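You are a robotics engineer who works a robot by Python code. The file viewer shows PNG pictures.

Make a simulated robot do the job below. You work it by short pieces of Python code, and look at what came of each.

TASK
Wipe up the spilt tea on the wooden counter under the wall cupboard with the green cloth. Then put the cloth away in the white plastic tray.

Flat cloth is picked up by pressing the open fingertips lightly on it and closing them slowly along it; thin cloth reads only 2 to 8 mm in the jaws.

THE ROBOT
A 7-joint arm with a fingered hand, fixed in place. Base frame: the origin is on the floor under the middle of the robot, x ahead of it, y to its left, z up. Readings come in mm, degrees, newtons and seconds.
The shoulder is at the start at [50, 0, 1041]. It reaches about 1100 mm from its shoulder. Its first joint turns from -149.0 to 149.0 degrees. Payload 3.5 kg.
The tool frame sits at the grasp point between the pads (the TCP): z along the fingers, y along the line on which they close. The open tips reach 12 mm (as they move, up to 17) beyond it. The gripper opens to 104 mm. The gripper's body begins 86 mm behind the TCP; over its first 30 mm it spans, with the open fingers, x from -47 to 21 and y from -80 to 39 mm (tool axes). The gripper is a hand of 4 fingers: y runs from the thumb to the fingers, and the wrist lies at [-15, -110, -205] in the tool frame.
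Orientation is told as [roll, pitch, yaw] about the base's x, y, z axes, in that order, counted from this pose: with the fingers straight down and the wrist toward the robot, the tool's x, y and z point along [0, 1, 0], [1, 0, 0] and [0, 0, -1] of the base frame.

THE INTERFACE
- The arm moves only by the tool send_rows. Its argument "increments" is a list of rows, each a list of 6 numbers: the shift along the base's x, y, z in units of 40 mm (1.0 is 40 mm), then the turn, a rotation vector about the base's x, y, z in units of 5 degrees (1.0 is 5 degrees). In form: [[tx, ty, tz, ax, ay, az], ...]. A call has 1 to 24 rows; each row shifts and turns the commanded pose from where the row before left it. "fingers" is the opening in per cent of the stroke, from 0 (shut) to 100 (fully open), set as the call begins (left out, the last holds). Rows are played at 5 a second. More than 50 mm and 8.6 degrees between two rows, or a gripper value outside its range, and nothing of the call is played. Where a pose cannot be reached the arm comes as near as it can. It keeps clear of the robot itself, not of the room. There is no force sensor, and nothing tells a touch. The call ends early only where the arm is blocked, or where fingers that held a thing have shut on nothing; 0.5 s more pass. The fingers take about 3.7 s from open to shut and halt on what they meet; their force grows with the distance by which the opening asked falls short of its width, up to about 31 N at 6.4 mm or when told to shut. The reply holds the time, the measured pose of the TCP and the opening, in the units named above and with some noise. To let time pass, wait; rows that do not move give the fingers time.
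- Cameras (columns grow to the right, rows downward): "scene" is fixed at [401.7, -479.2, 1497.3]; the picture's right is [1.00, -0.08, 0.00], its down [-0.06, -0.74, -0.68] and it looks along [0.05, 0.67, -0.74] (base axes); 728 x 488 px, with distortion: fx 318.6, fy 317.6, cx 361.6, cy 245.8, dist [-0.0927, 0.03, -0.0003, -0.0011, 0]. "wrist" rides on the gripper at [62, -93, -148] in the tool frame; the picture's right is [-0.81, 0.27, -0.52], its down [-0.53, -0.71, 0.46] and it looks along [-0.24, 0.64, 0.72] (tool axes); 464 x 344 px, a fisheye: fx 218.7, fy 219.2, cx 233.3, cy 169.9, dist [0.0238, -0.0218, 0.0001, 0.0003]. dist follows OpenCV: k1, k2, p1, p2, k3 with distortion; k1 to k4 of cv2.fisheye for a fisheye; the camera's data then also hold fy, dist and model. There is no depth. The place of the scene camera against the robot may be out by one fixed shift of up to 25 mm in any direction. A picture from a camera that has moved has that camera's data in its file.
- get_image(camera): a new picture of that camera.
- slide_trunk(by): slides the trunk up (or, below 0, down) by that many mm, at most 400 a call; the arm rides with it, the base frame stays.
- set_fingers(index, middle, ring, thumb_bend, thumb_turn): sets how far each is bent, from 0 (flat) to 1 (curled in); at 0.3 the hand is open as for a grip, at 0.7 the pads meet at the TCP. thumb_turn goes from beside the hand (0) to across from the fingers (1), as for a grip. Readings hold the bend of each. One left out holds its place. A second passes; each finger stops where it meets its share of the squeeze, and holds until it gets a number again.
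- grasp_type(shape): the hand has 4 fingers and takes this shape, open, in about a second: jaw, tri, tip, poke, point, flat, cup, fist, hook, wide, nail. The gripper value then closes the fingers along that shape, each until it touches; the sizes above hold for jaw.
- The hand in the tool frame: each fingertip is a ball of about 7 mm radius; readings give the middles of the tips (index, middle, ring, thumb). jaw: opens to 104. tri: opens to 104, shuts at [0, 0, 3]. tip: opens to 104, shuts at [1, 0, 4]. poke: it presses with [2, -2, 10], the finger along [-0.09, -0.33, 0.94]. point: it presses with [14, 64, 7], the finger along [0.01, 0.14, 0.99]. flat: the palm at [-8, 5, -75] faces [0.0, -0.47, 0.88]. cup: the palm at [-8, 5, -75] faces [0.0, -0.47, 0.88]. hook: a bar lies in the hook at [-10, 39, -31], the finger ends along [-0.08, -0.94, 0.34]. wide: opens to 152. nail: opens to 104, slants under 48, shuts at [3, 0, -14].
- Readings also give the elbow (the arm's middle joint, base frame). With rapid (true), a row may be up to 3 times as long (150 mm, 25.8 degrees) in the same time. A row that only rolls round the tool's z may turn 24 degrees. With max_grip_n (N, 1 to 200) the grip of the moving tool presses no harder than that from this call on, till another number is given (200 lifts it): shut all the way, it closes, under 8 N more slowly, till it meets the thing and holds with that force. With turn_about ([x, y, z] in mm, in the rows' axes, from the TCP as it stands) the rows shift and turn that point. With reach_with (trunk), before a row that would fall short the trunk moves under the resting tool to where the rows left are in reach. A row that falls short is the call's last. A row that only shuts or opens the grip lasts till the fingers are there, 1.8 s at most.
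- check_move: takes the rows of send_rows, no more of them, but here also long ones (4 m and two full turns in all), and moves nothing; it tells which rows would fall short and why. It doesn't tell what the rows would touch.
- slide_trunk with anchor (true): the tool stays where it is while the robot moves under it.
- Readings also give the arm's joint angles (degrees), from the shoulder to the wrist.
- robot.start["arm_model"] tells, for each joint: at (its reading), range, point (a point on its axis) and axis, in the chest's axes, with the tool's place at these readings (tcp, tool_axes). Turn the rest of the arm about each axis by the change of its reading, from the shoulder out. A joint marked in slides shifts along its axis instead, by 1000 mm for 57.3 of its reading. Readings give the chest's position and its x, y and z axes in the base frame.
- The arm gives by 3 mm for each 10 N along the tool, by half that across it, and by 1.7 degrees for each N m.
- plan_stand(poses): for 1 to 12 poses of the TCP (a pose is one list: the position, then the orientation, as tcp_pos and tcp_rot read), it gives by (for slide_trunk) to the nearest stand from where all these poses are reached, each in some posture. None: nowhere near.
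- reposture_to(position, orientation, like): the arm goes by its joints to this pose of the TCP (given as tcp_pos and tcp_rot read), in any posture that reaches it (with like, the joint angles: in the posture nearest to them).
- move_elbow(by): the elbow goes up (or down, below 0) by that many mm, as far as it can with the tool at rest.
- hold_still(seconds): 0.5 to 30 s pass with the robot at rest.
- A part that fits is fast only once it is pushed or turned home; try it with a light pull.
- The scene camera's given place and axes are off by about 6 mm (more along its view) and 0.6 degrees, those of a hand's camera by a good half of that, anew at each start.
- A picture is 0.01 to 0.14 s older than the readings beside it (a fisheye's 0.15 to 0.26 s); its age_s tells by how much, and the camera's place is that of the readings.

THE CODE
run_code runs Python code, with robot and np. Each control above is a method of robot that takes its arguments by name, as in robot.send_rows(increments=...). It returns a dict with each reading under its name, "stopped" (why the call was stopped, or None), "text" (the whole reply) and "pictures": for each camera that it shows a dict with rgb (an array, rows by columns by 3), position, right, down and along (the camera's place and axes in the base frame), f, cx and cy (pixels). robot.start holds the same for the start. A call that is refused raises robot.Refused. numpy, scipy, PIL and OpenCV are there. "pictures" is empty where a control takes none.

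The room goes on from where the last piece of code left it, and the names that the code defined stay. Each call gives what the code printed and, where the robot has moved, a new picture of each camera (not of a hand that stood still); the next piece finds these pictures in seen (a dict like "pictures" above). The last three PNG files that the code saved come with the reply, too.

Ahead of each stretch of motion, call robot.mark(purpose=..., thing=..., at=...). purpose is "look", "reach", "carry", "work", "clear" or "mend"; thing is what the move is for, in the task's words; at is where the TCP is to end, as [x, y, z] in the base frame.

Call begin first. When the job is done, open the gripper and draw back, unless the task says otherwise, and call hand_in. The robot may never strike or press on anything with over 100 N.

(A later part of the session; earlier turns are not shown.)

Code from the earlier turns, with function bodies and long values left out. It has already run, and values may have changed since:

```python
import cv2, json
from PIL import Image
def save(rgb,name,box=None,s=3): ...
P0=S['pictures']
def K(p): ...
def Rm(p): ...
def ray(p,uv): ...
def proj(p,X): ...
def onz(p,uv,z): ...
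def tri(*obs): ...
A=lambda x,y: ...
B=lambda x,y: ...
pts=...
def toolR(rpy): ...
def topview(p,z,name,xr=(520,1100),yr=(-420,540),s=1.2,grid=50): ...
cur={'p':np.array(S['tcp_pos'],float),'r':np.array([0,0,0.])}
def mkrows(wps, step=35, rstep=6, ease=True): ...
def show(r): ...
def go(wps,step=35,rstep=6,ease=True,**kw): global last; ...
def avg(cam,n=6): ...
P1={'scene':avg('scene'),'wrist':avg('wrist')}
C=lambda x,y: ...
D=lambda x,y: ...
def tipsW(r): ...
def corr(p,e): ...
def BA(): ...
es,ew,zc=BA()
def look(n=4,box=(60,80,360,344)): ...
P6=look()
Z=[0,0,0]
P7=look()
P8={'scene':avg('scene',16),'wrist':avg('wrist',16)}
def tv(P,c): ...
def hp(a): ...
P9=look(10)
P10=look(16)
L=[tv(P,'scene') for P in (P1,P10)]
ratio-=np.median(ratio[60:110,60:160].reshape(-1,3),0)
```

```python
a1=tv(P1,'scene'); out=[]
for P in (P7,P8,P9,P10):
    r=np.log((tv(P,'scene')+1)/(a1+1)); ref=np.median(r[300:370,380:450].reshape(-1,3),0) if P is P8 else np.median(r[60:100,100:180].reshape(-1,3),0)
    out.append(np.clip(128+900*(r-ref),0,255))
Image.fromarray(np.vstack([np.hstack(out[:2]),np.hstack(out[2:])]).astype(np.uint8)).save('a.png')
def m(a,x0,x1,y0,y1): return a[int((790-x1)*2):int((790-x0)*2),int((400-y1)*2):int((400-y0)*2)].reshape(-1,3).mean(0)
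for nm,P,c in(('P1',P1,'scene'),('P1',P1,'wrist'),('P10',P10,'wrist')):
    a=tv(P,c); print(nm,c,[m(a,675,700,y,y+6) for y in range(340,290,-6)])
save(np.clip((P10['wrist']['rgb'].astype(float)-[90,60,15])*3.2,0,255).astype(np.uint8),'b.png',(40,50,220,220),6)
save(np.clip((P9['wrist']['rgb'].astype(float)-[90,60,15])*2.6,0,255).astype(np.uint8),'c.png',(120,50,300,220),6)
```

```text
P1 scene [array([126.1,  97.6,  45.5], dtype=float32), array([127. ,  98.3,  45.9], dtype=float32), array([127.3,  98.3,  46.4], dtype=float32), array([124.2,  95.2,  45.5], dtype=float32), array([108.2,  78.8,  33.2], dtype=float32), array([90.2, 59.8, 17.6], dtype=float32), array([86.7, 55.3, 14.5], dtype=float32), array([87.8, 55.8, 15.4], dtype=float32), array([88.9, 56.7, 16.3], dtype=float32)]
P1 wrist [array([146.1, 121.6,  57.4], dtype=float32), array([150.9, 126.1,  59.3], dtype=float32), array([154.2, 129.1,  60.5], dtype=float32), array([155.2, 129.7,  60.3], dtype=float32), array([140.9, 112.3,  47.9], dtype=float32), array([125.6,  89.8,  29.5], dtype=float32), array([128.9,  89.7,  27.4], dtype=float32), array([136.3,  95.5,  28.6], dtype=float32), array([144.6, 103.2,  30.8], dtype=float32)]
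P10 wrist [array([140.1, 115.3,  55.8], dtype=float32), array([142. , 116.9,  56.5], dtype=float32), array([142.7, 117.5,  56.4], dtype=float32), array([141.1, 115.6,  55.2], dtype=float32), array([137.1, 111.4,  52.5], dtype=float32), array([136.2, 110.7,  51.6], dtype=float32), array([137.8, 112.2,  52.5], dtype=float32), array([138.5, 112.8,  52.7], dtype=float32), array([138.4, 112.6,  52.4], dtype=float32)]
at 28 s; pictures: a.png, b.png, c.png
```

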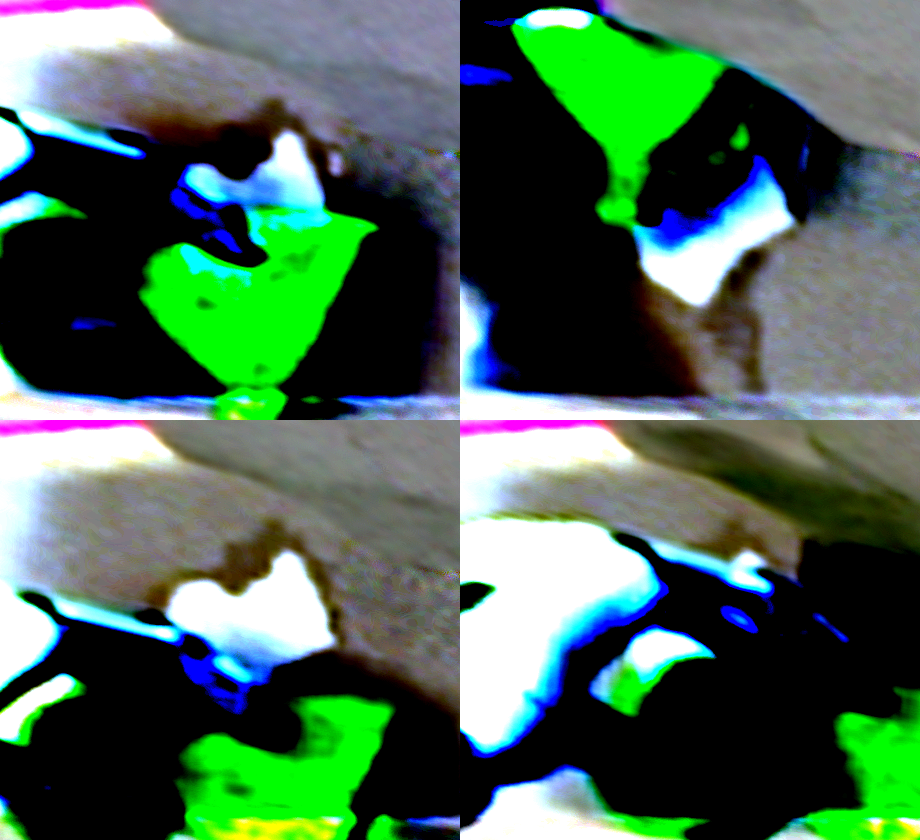

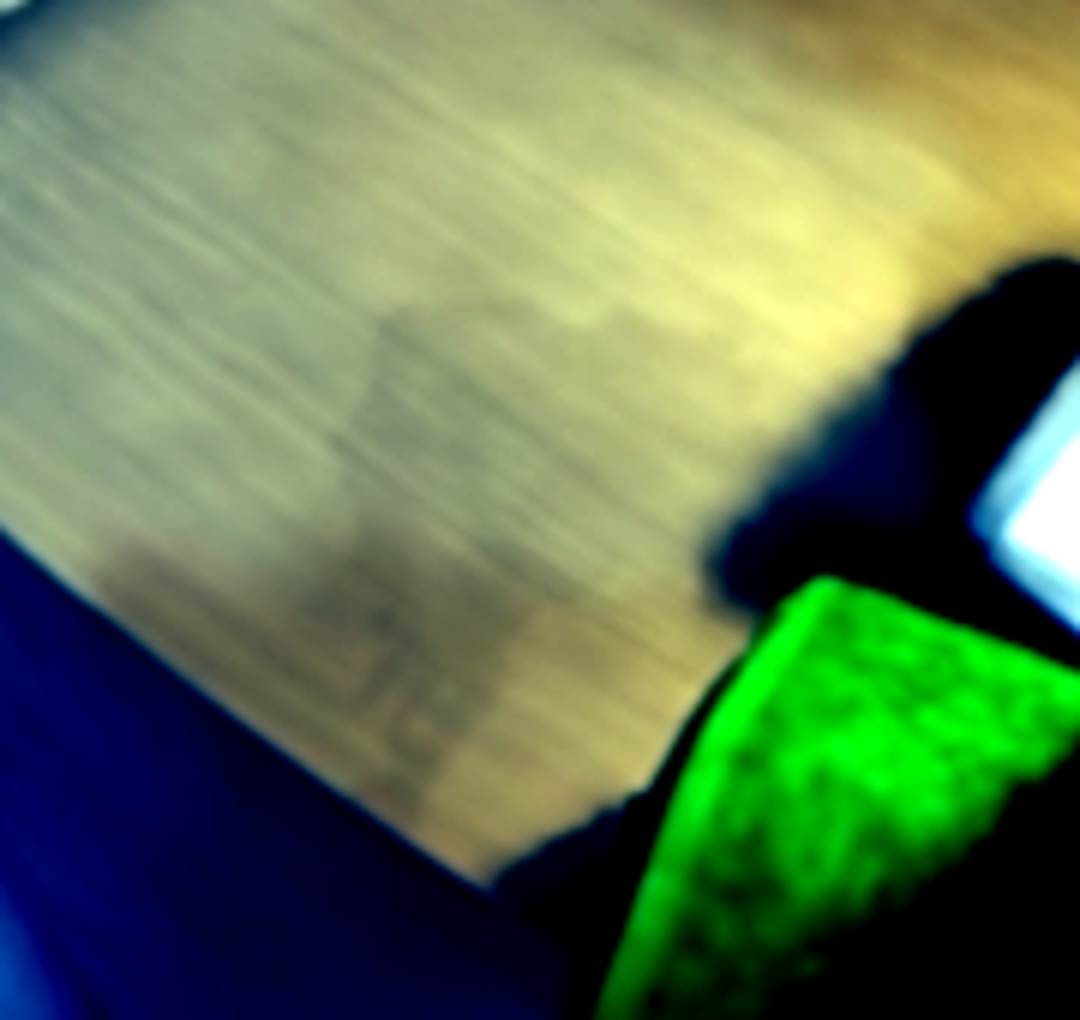

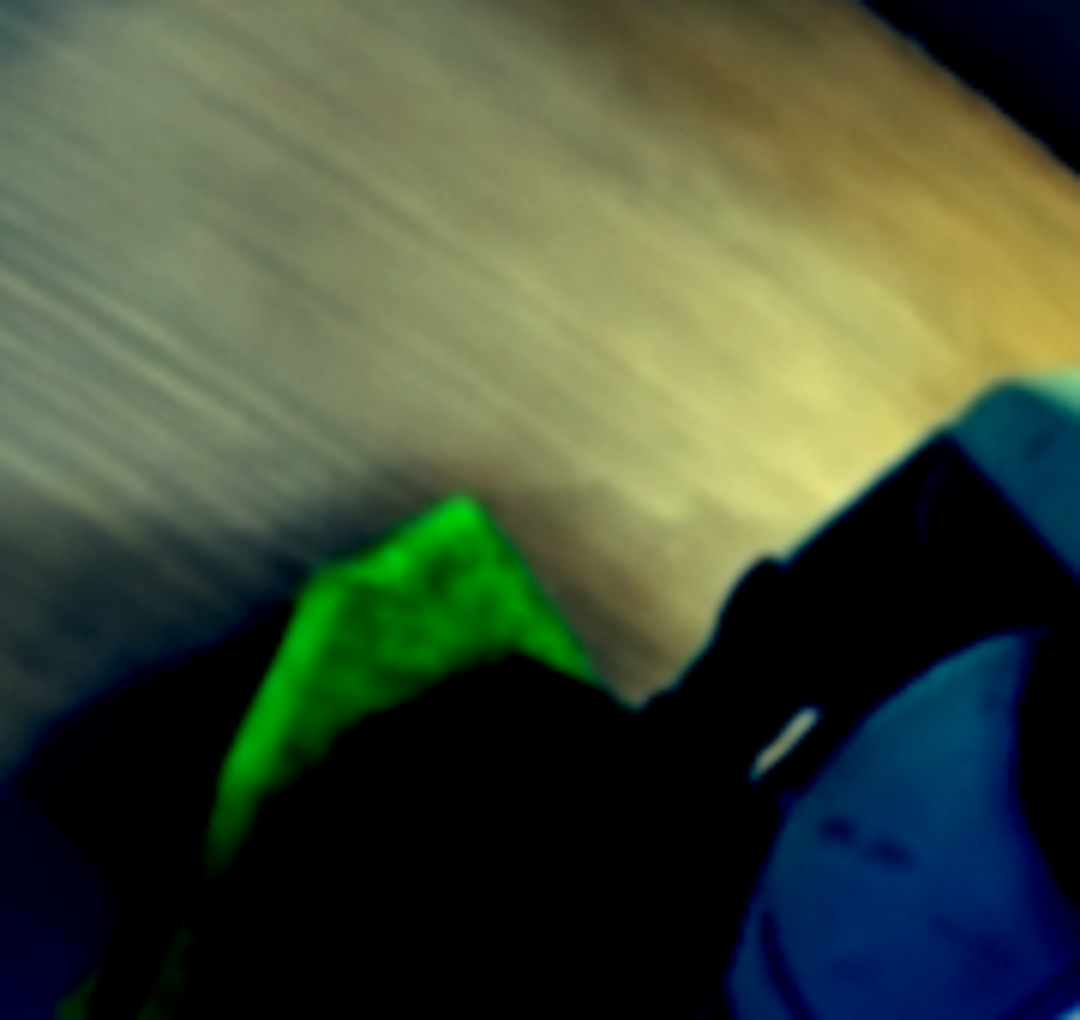

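```python
s1=corr(P1['scene'],es);w0=corr(P0['wrist'],ew)
for z in (965,975,985):
    print(z,'scene',onz(s1,[A(345,700),A(335,960),A(440,530),A(750,592)],z).round().tolist())
    print(z,'wrist',onz(w0,[B(555,515),B(920,950),B(570,465),B(800,375)],z).round().tolist())
for k in('nozzle','trig'): print(k,tri((s1,A(*pts[k][0])),(w0,B(*pts[k][1]))))
print('headback',tri((s1,A(765,480)),(w0,B(945,258))),'collar',tri((s1,A(646,540)),(w0,B(868,372))),'shoulder',tri((s1,A(575,635)),(w0,B(797,478))))
a=topview(s1,975,None,(560,1040),(-420,40),1.3,0);b=topview(w0,975,None,(560,1040),(-420,40),1.3,0)
Image.fromarray((a//2+b//2)).save('c.png')
topview(s1,975,'a.png',(560,1040),(-420,40),2);topview(s1,904,'b.png',(560,1040),(-420,40),2);
```

```text
965 scene [[663.0, -150.0, 965.0], [613.0, -294.0, 965.0], [766.0, -28.0, 965.0], [950.0, -93.0, 965.0]]
965 wrist [[705.0, -37.0, 965.0], [612.0, -294.0, 965.0], [737.0, -22.0, 965.0], [901.0, -75.0, 965.0]]
975 scene [[658.0, -156.0, 975.0], [609.0, -297.0, 975.0], [759.0, -37.0, 975.0], [940.0, -101.0, 975.0]]
975 wrist [[697.0, -41.0, 975.0], [607.0, -291.0, 975.0], [728.0, -27.0, 975.0], [888.0, -78.0, 975.0]]
985 scene [[653.0, -162.0, 985.0], [605.0, -300.0, 985.0], [752.0, -45.0, 985.0], [929.0, -108.0, 985.0]]
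985 wrist [[690.0, -45.0, 985.0], [602.0, -289.0, 985.0], [720.0, -31.0, 985.0], [875.0, -82.0, 985.0]]
nozzle (array([ 763.5, -117.9, 1121.5]), [0.0, 0.0])
trig (array([ 740.8, -117.2, 1032.4]), [0.0, 0.0])
headback (array([ 853.8, -126.4, 1109.9]), [2.4, 2.4]) collar (array([ 807.5, -127.9, 1063.6]), [1.8, 1.8]) shoulder (array([ 813.9, -120.3,  971.1]), [0.2, 0.2])
at 28 s; pictures: c.png, a.png, b.png
```

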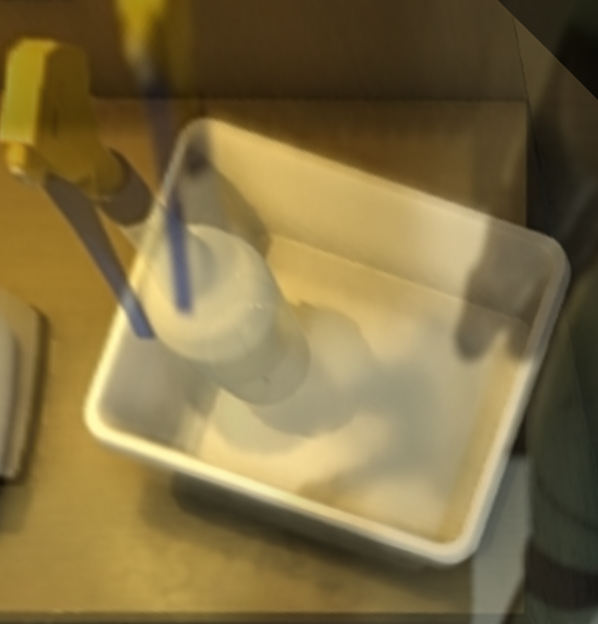

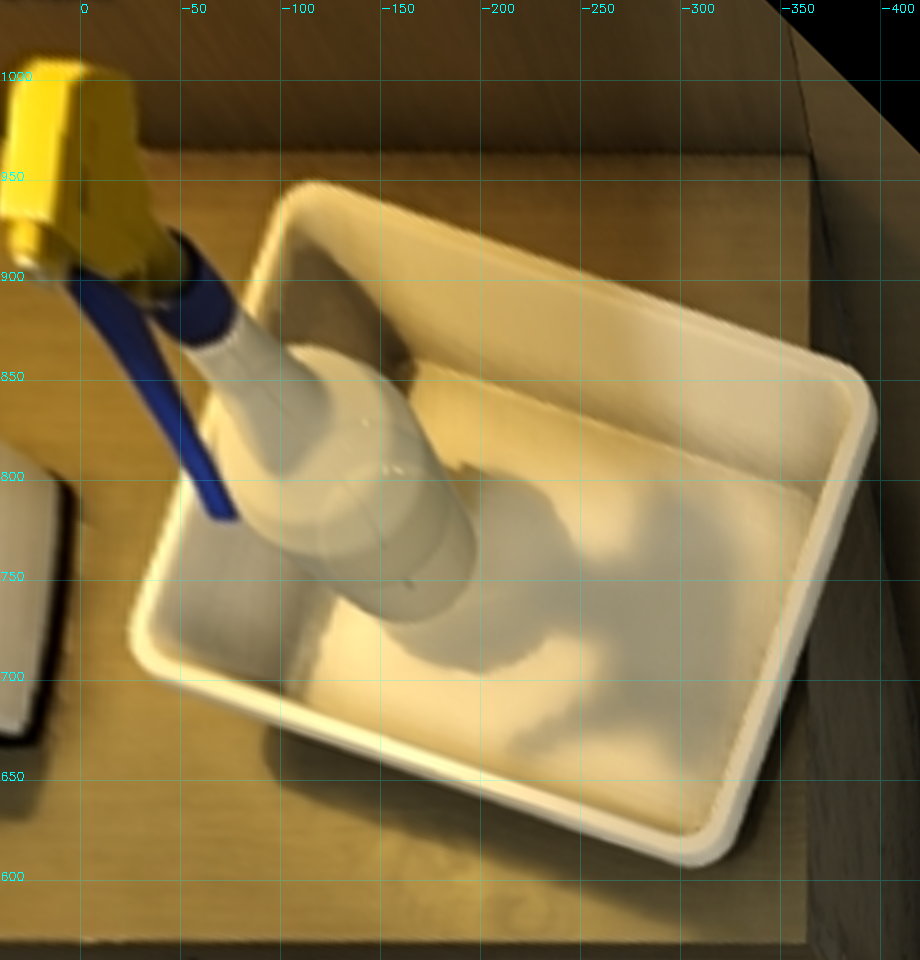

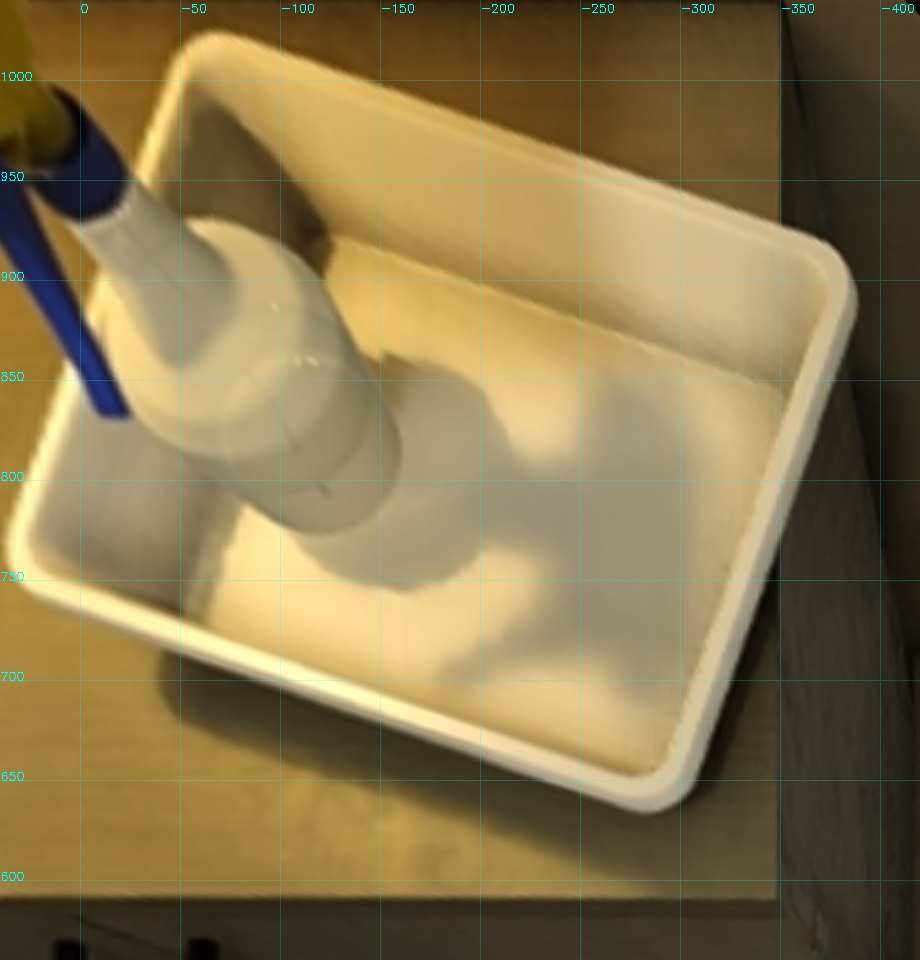

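```python
w=[([608,0,1025],[0,0,-7]),([620,-155,1046],[0,0,-15]),([685,-220,1046],[0,0,-20]),([748,-238,1040],[0,0,-20]),([766,-243,1012],[0,0,-20])]
rows=mkrows(w,32);c=robot.check_move(increments=rows.tolist())['text'];print(len(rows),c)
if 'every row' in c:
    robot.mark(purpose='carry',thing='green cloth',at=[769,-239,928])
    go(w,32)
P11={'scene':avg('scene',16),'wrist':avg('wrist',4)}
save(P11['wrist']['rgb'],'a.png',(0,0,400,344),3);save(P11['scene']['rgb'],'b.png',(380,100,728,460),3.5)
```

```text
17 every row is in reach
fingertips at the last pose, as now bent (base frame): [[783.0, -242.0, 1008.0], [776.0, -258.0, 1008.0], [767.0, -273.0, 1011.0], [753.0, -235.0, 1009.0]]
{'stopped': None, 'clock': 32.2, 'tcp_pos': [767.5, -242.5, 1010.5], 'tcp_rot': [-0.3, 0.0, -20.0], 'opening': 9.0, 'bend': [0.64, 0.65, 0.69, 0.63, 1.0], 'fingertips': [[8.3, 13.0, 5.5], [-11.2, 14.2, 3.4], [-28.3, 9.3, 1.2], [-1.8, -17.2, 3.3]], 'joint angles': [19.7, 105.1, 7.9, 7.7, -0.3, -68.2, 0.2], 'elbow': [568.6, -185.1, 1189.7], 'chest position': [-0.1, -0.5, 1040.4]}
at 32 s; pictures: scene, wrist, a.png, b.png
```

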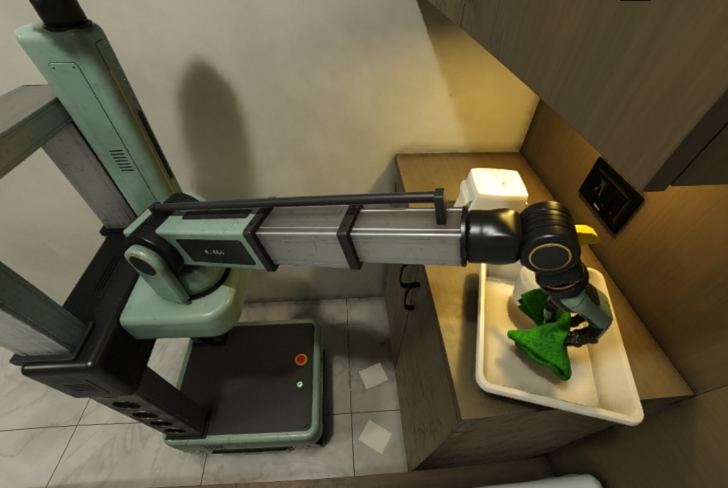

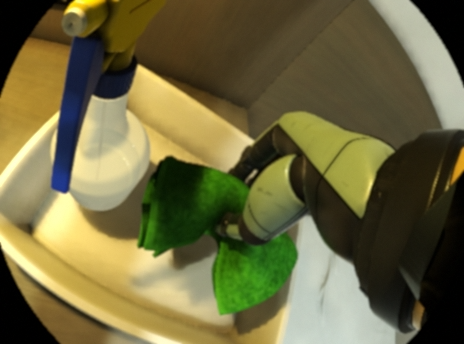

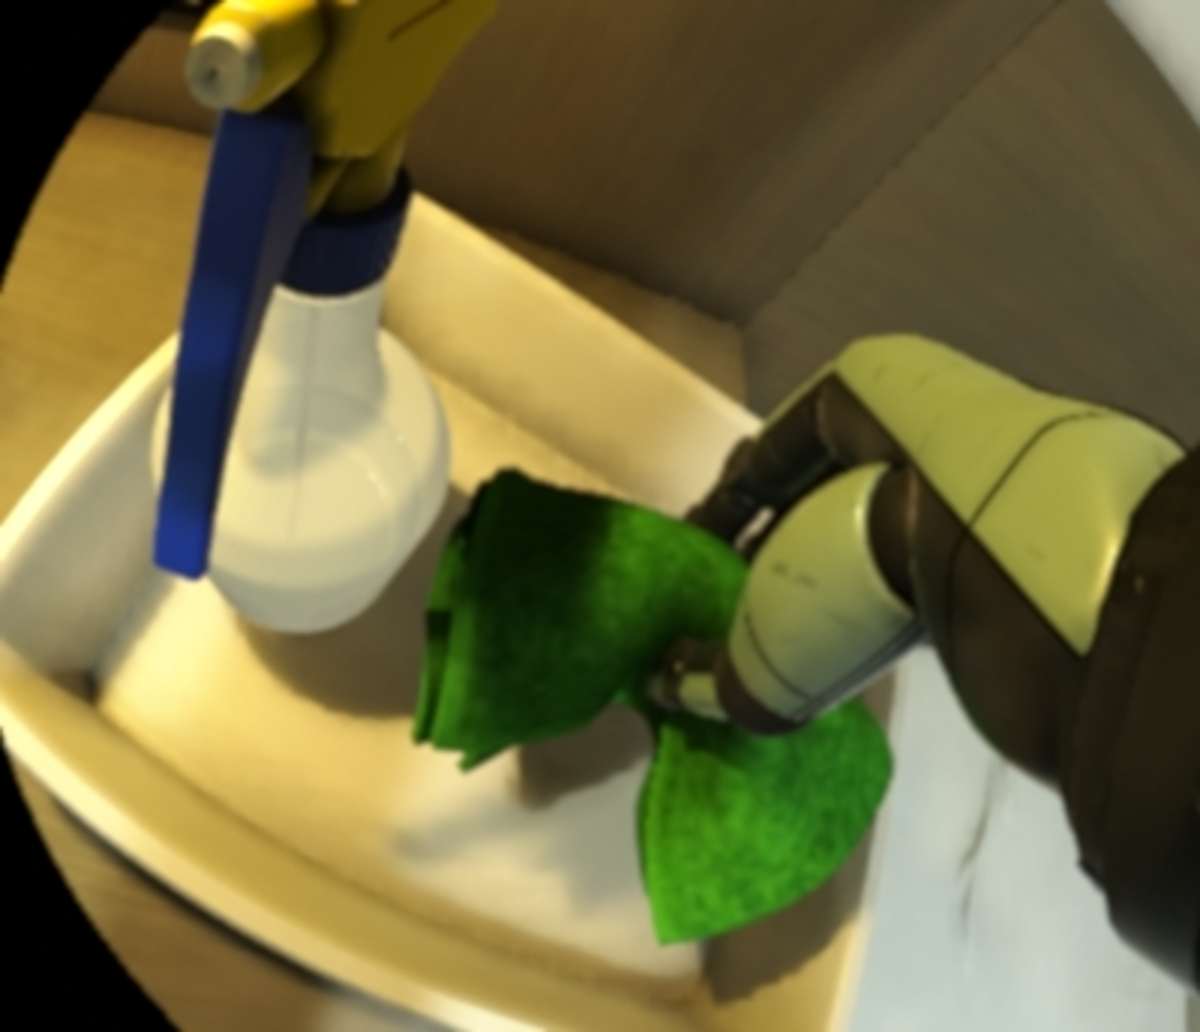

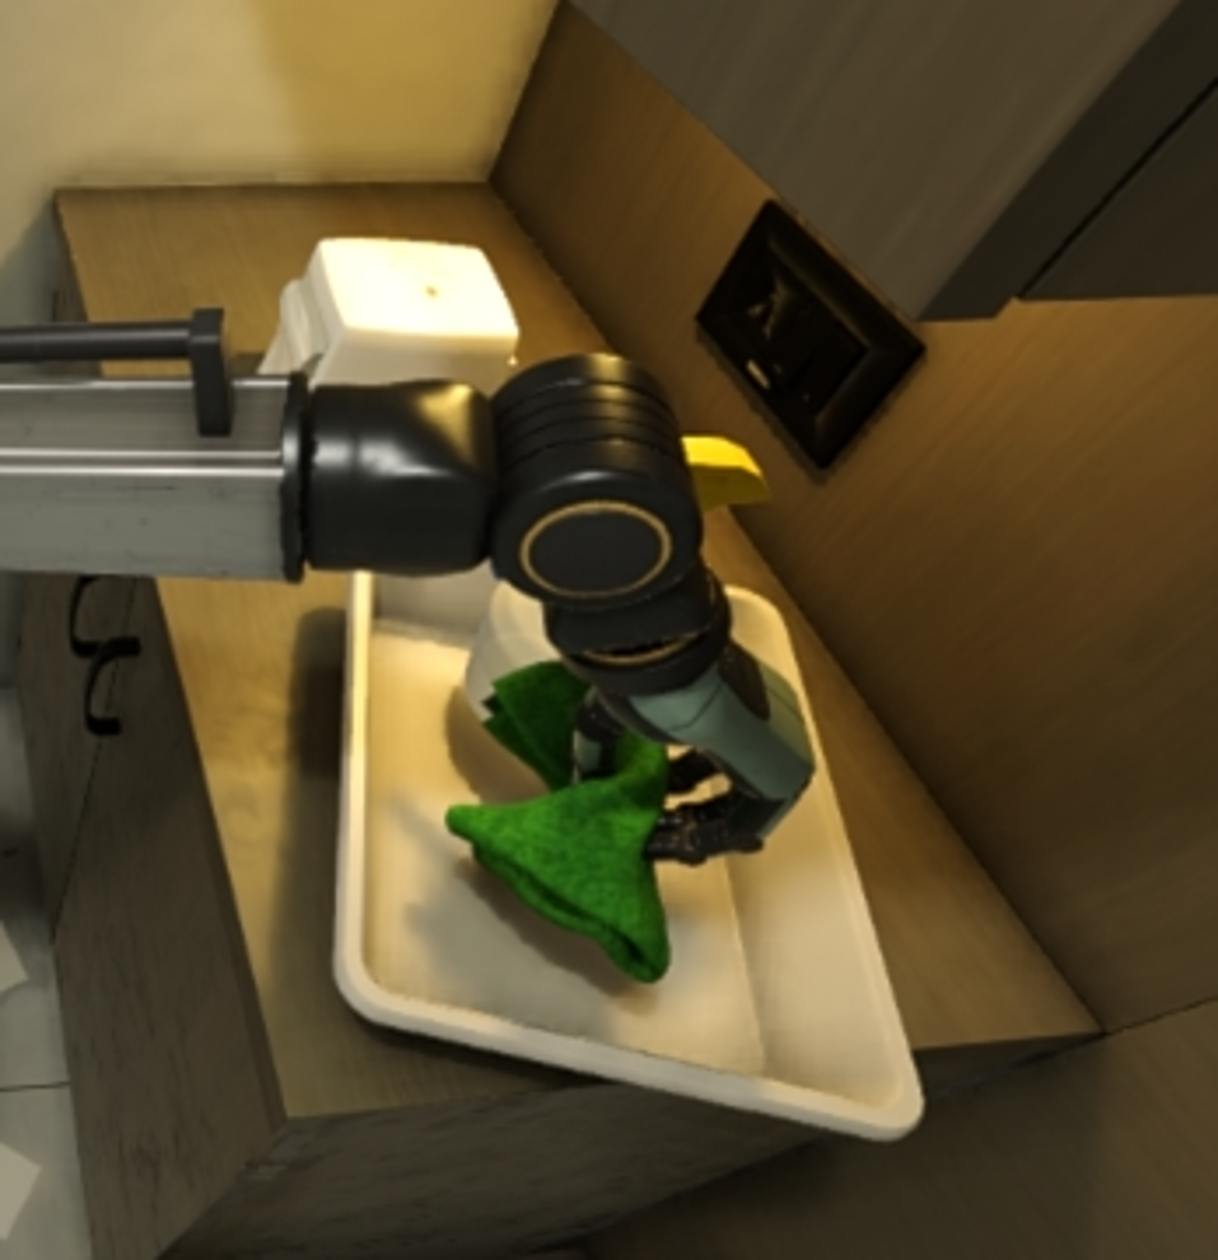

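```python
robot.mark(purpose='carry',thing='green cloth',at=[768,-241,930])
go([([768,-241,930],[0,0,-20])],17)
P12={'scene':avg('scene',16),'wrist':avg('wrist',4)}
save(P12['wrist']['rgb'],'a.png',(0,0,400,344),3);save(P12['scene']['rgb'],'b.png',(380,100,728,460),3.5)
L=[tv(P,'scene') for P in (P1,P11,P12)]
Image.fromarray(np.vstack([np.hstack([np.clip(a*1.5,0,255) for a in L]),np.hstack([hp(a) for a in L])]).astype(np.uint8)).save('c.png')
```

```text
{'stopped': None, 'clock': 33.9, 'tcp_pos': [768.4, -241.2, 929.1], 'tcp_rot': [-0.3, 0.0, -20.0], 'opening': 9.0, 'bend': [0.64, 0.65, 0.69, 0.63, 1.0], 'fingertips': [[8.3, 13.0, 5.5], [-11.2, 14.2, 3.4], [-28.3, 9.3, 1.2], [-1.8, -17.2, 3.3]], 'joint angles': [19.6, 98.3, 7.4, 7.2, -0.5, -61.3, 0.4], 'elbow': [568.8, -183.1, 1120.5], 'chest position': [-0.2, -0.5, 1040.5]}
at 34 s; pictures: scene, wrist, a.png, b.png, c.png
```

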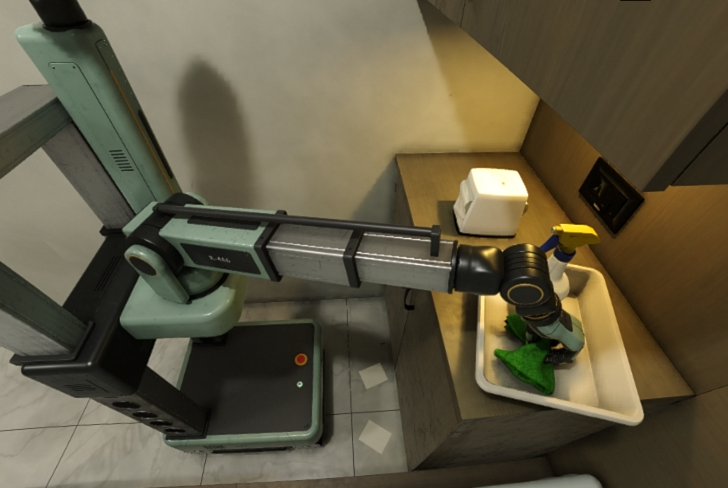

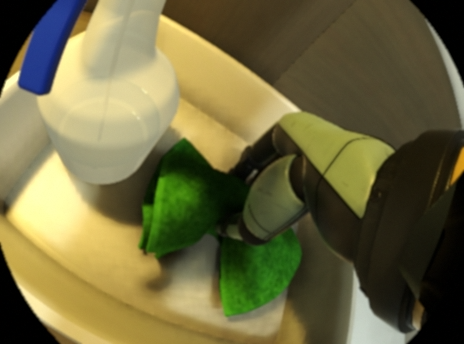

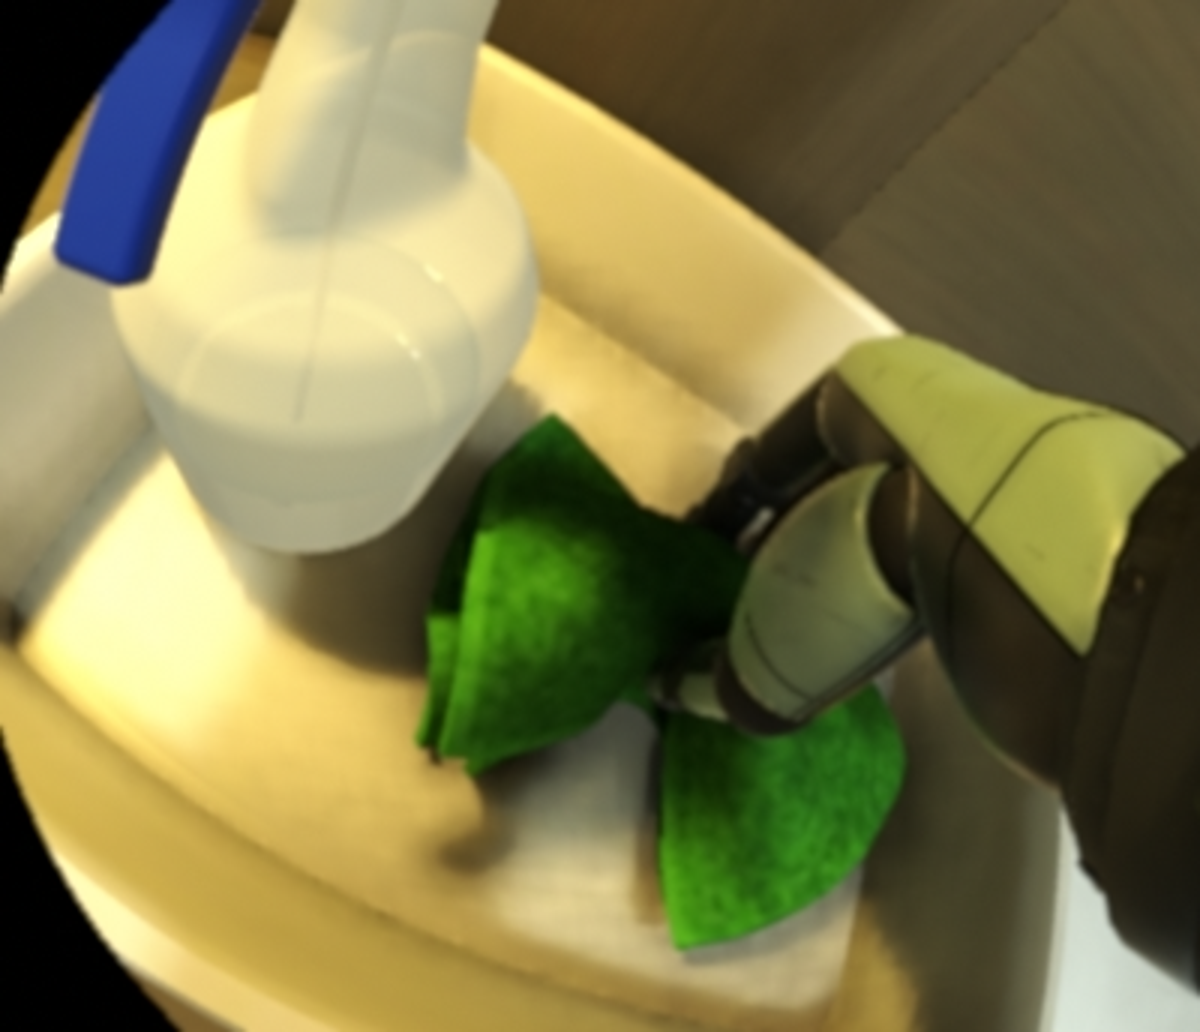

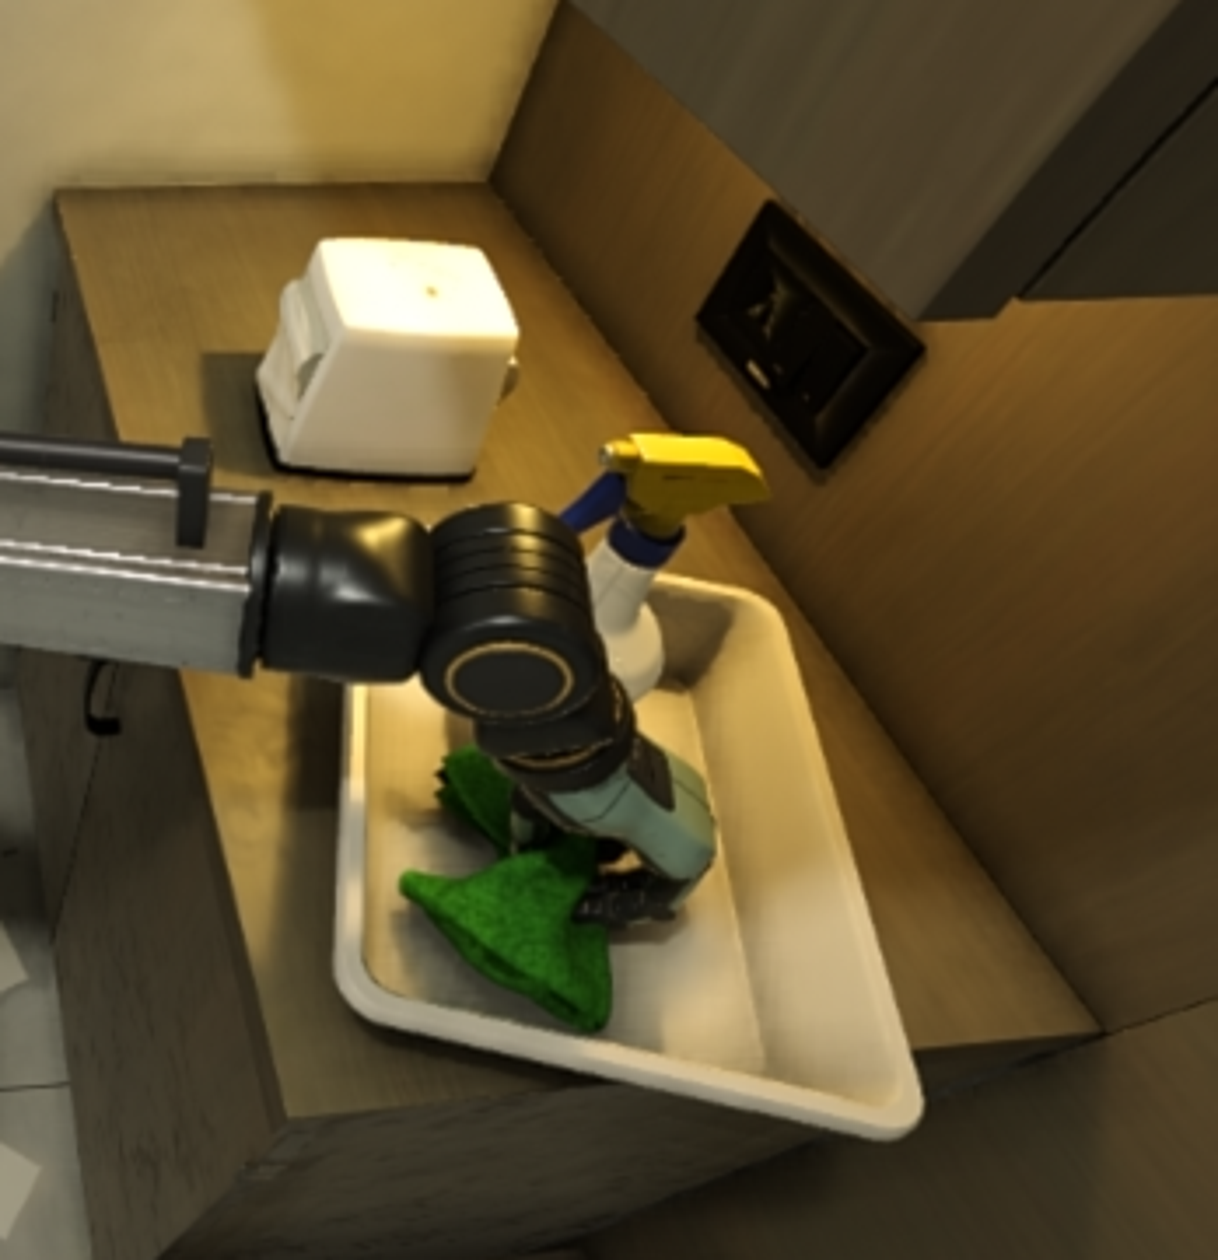

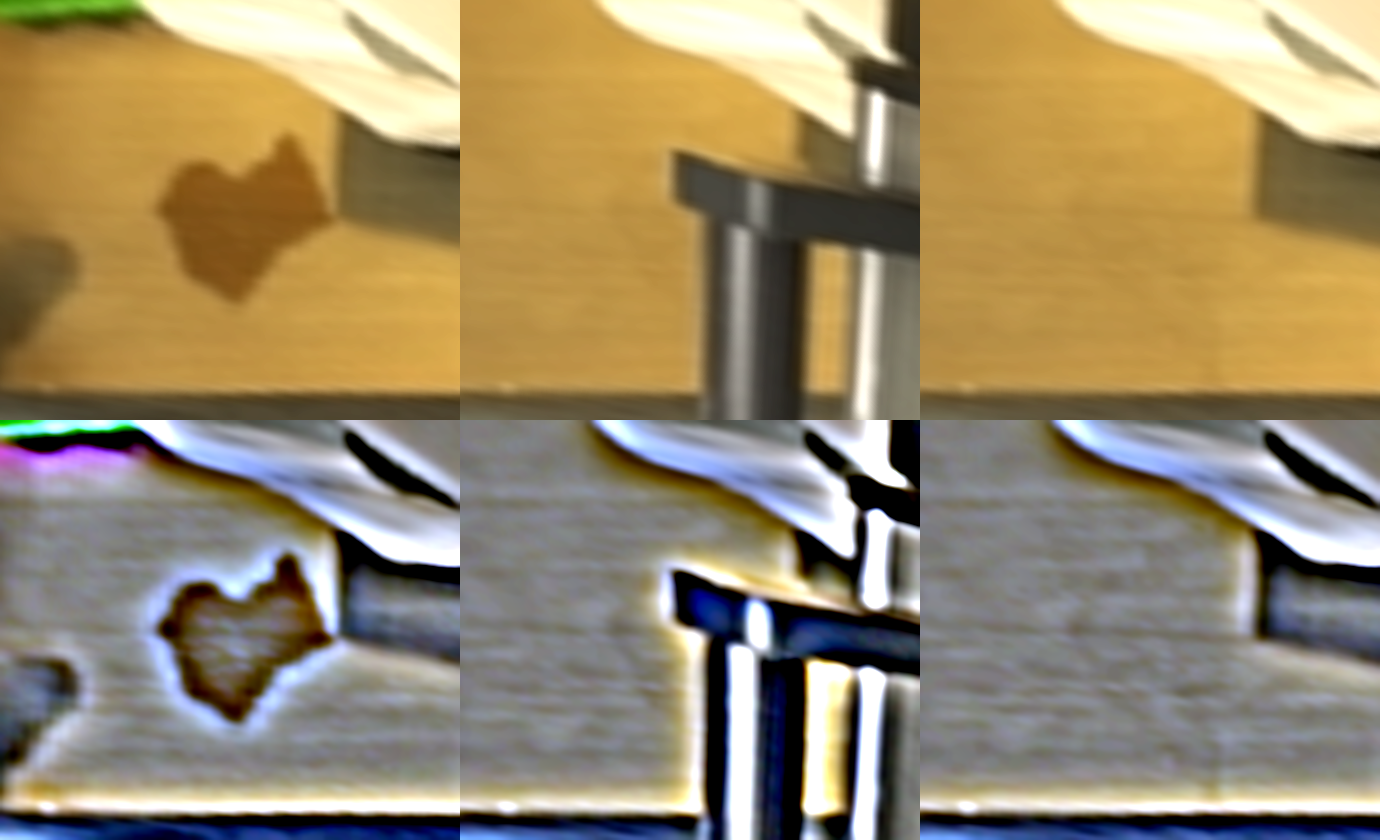

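```python
robot.mark(purpose='clear',thing='green cloth',at=[560,-215,1075])
rows=np.zeros((11,6));rows[7:,2]=np.array([2,3,5,8])/40
cur['p'][2]+=18
w=[([765,-242,1000],[0,0,-20])]
rows=np.vstack([rows,mkrows(w,16)])
last=robot.send_rows(increments=rows.tolist(),fingers=90);cur['p']=np.array(w[-1][0],float);show(last)
```

```text
{'stopped': None, 'clock': 38.2, 'tcp_pos': [765.2, -242.5, 999.0], 'tcp_rot': [-0.2, -0.1, -20.1], 'opening': 95.0, 'bend': [0.33, 0.34, 0.34, 0.32, 0.97], 'fingertips': [[6.3, 53.9, 3.8], [-10.9, 54.2, 4.4], [-27.0, 54.5, 0.3], [0.3, -54.8, 3.2]], 'joint angles': [19.7, 104.3, 7.7, 7.5, -0.4, -67.3, 0.4], 'elbow': [565.8, -185.5, 1180.1], 'chest position': [-0.2, -0.5, 1040.4]}
at 38 s; pictures: scene, wrist
```

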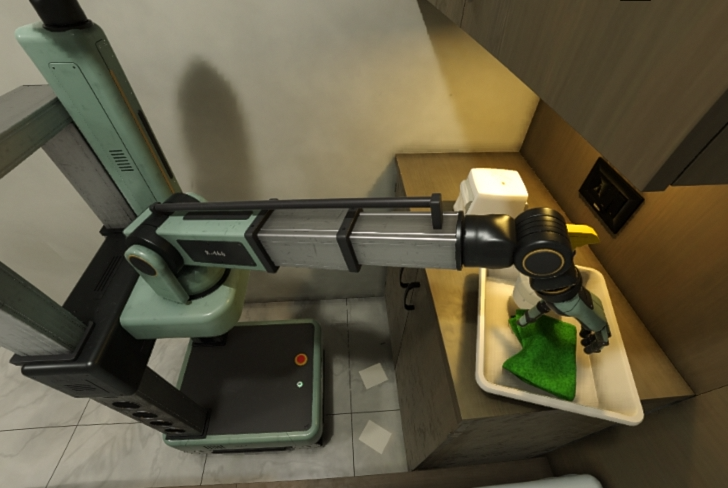

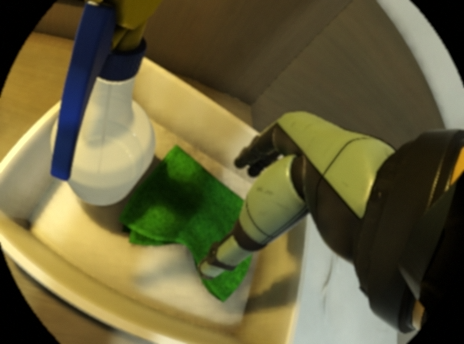

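```python
robot.mark(purpose='clear',thing='green cloth',at=[560,-205,1050])
go([([735,-238,1030],[0,0,-20]),([560,-205,1050],[0,0,-20])],34,fingers=100)
P13={'scene':avg('scene',8),'wrist':avg('wrist',8)}
save(P13['wrist']['rgb'],'a.png',(0,0,400,344),3);save(P13['scene']['rgb'],'b.png',(380,100,728,460),3.5)
```

```text
{'stopped': None, 'clock': 40.3, 'tcp_pos': [561.2, -204.3, 1048.5], 'tcp_rot': [-0.2, -0.1, -20.1], 'opening': 98.1, 'bend': [0.3, 0.3, 0.3, 0.34, 0.97], 'fingertips': [[6.3, 57.6, 2.7], [-10.8, 58.9, 4.4], [-26.3, 60.2, -0.8], [0.1, -59.7, 2.0]], 'joint angles': [24.0, 115.8, 2.7, 2.5, 2.2, -78.8, -3.6], 'elbow': [368.8, -144.0, 1210.5], 'chest position': [-0.4, -0.5, 1040.4]}
at 40 s; pictures: scene, wrist, a.png, b.png
```

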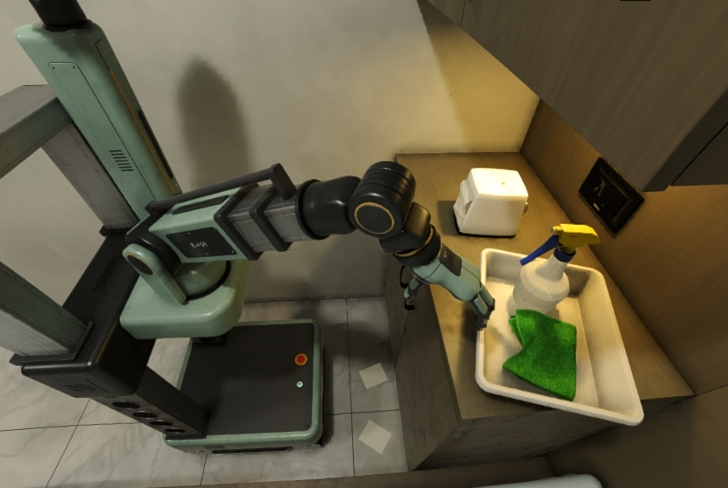

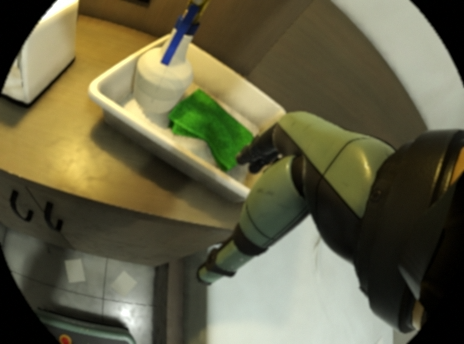

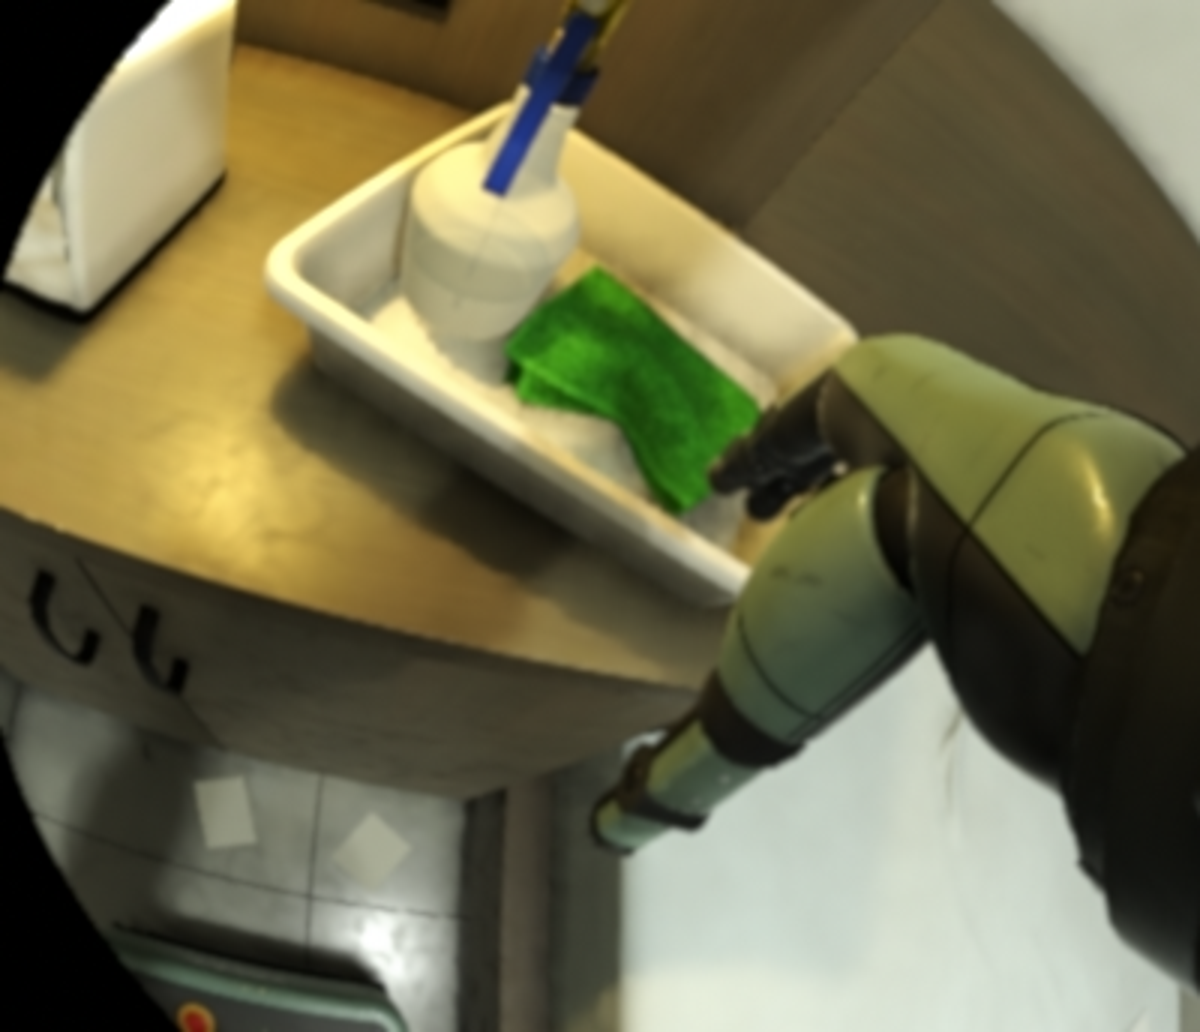

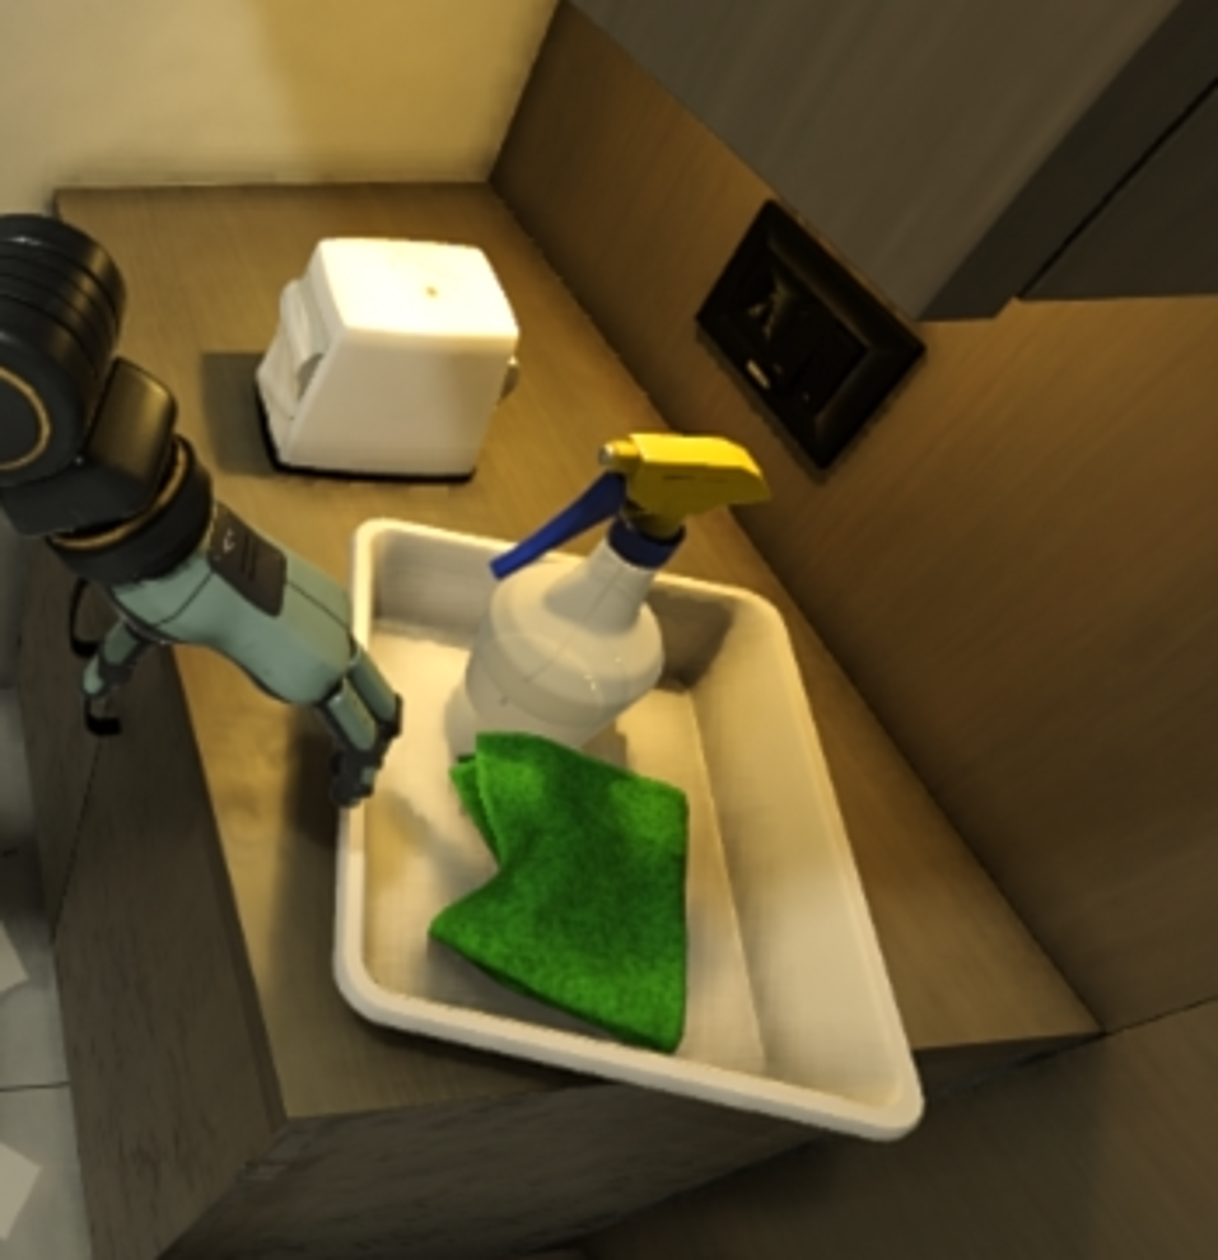

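Request:
hand_in()

```text
Handed in.
```

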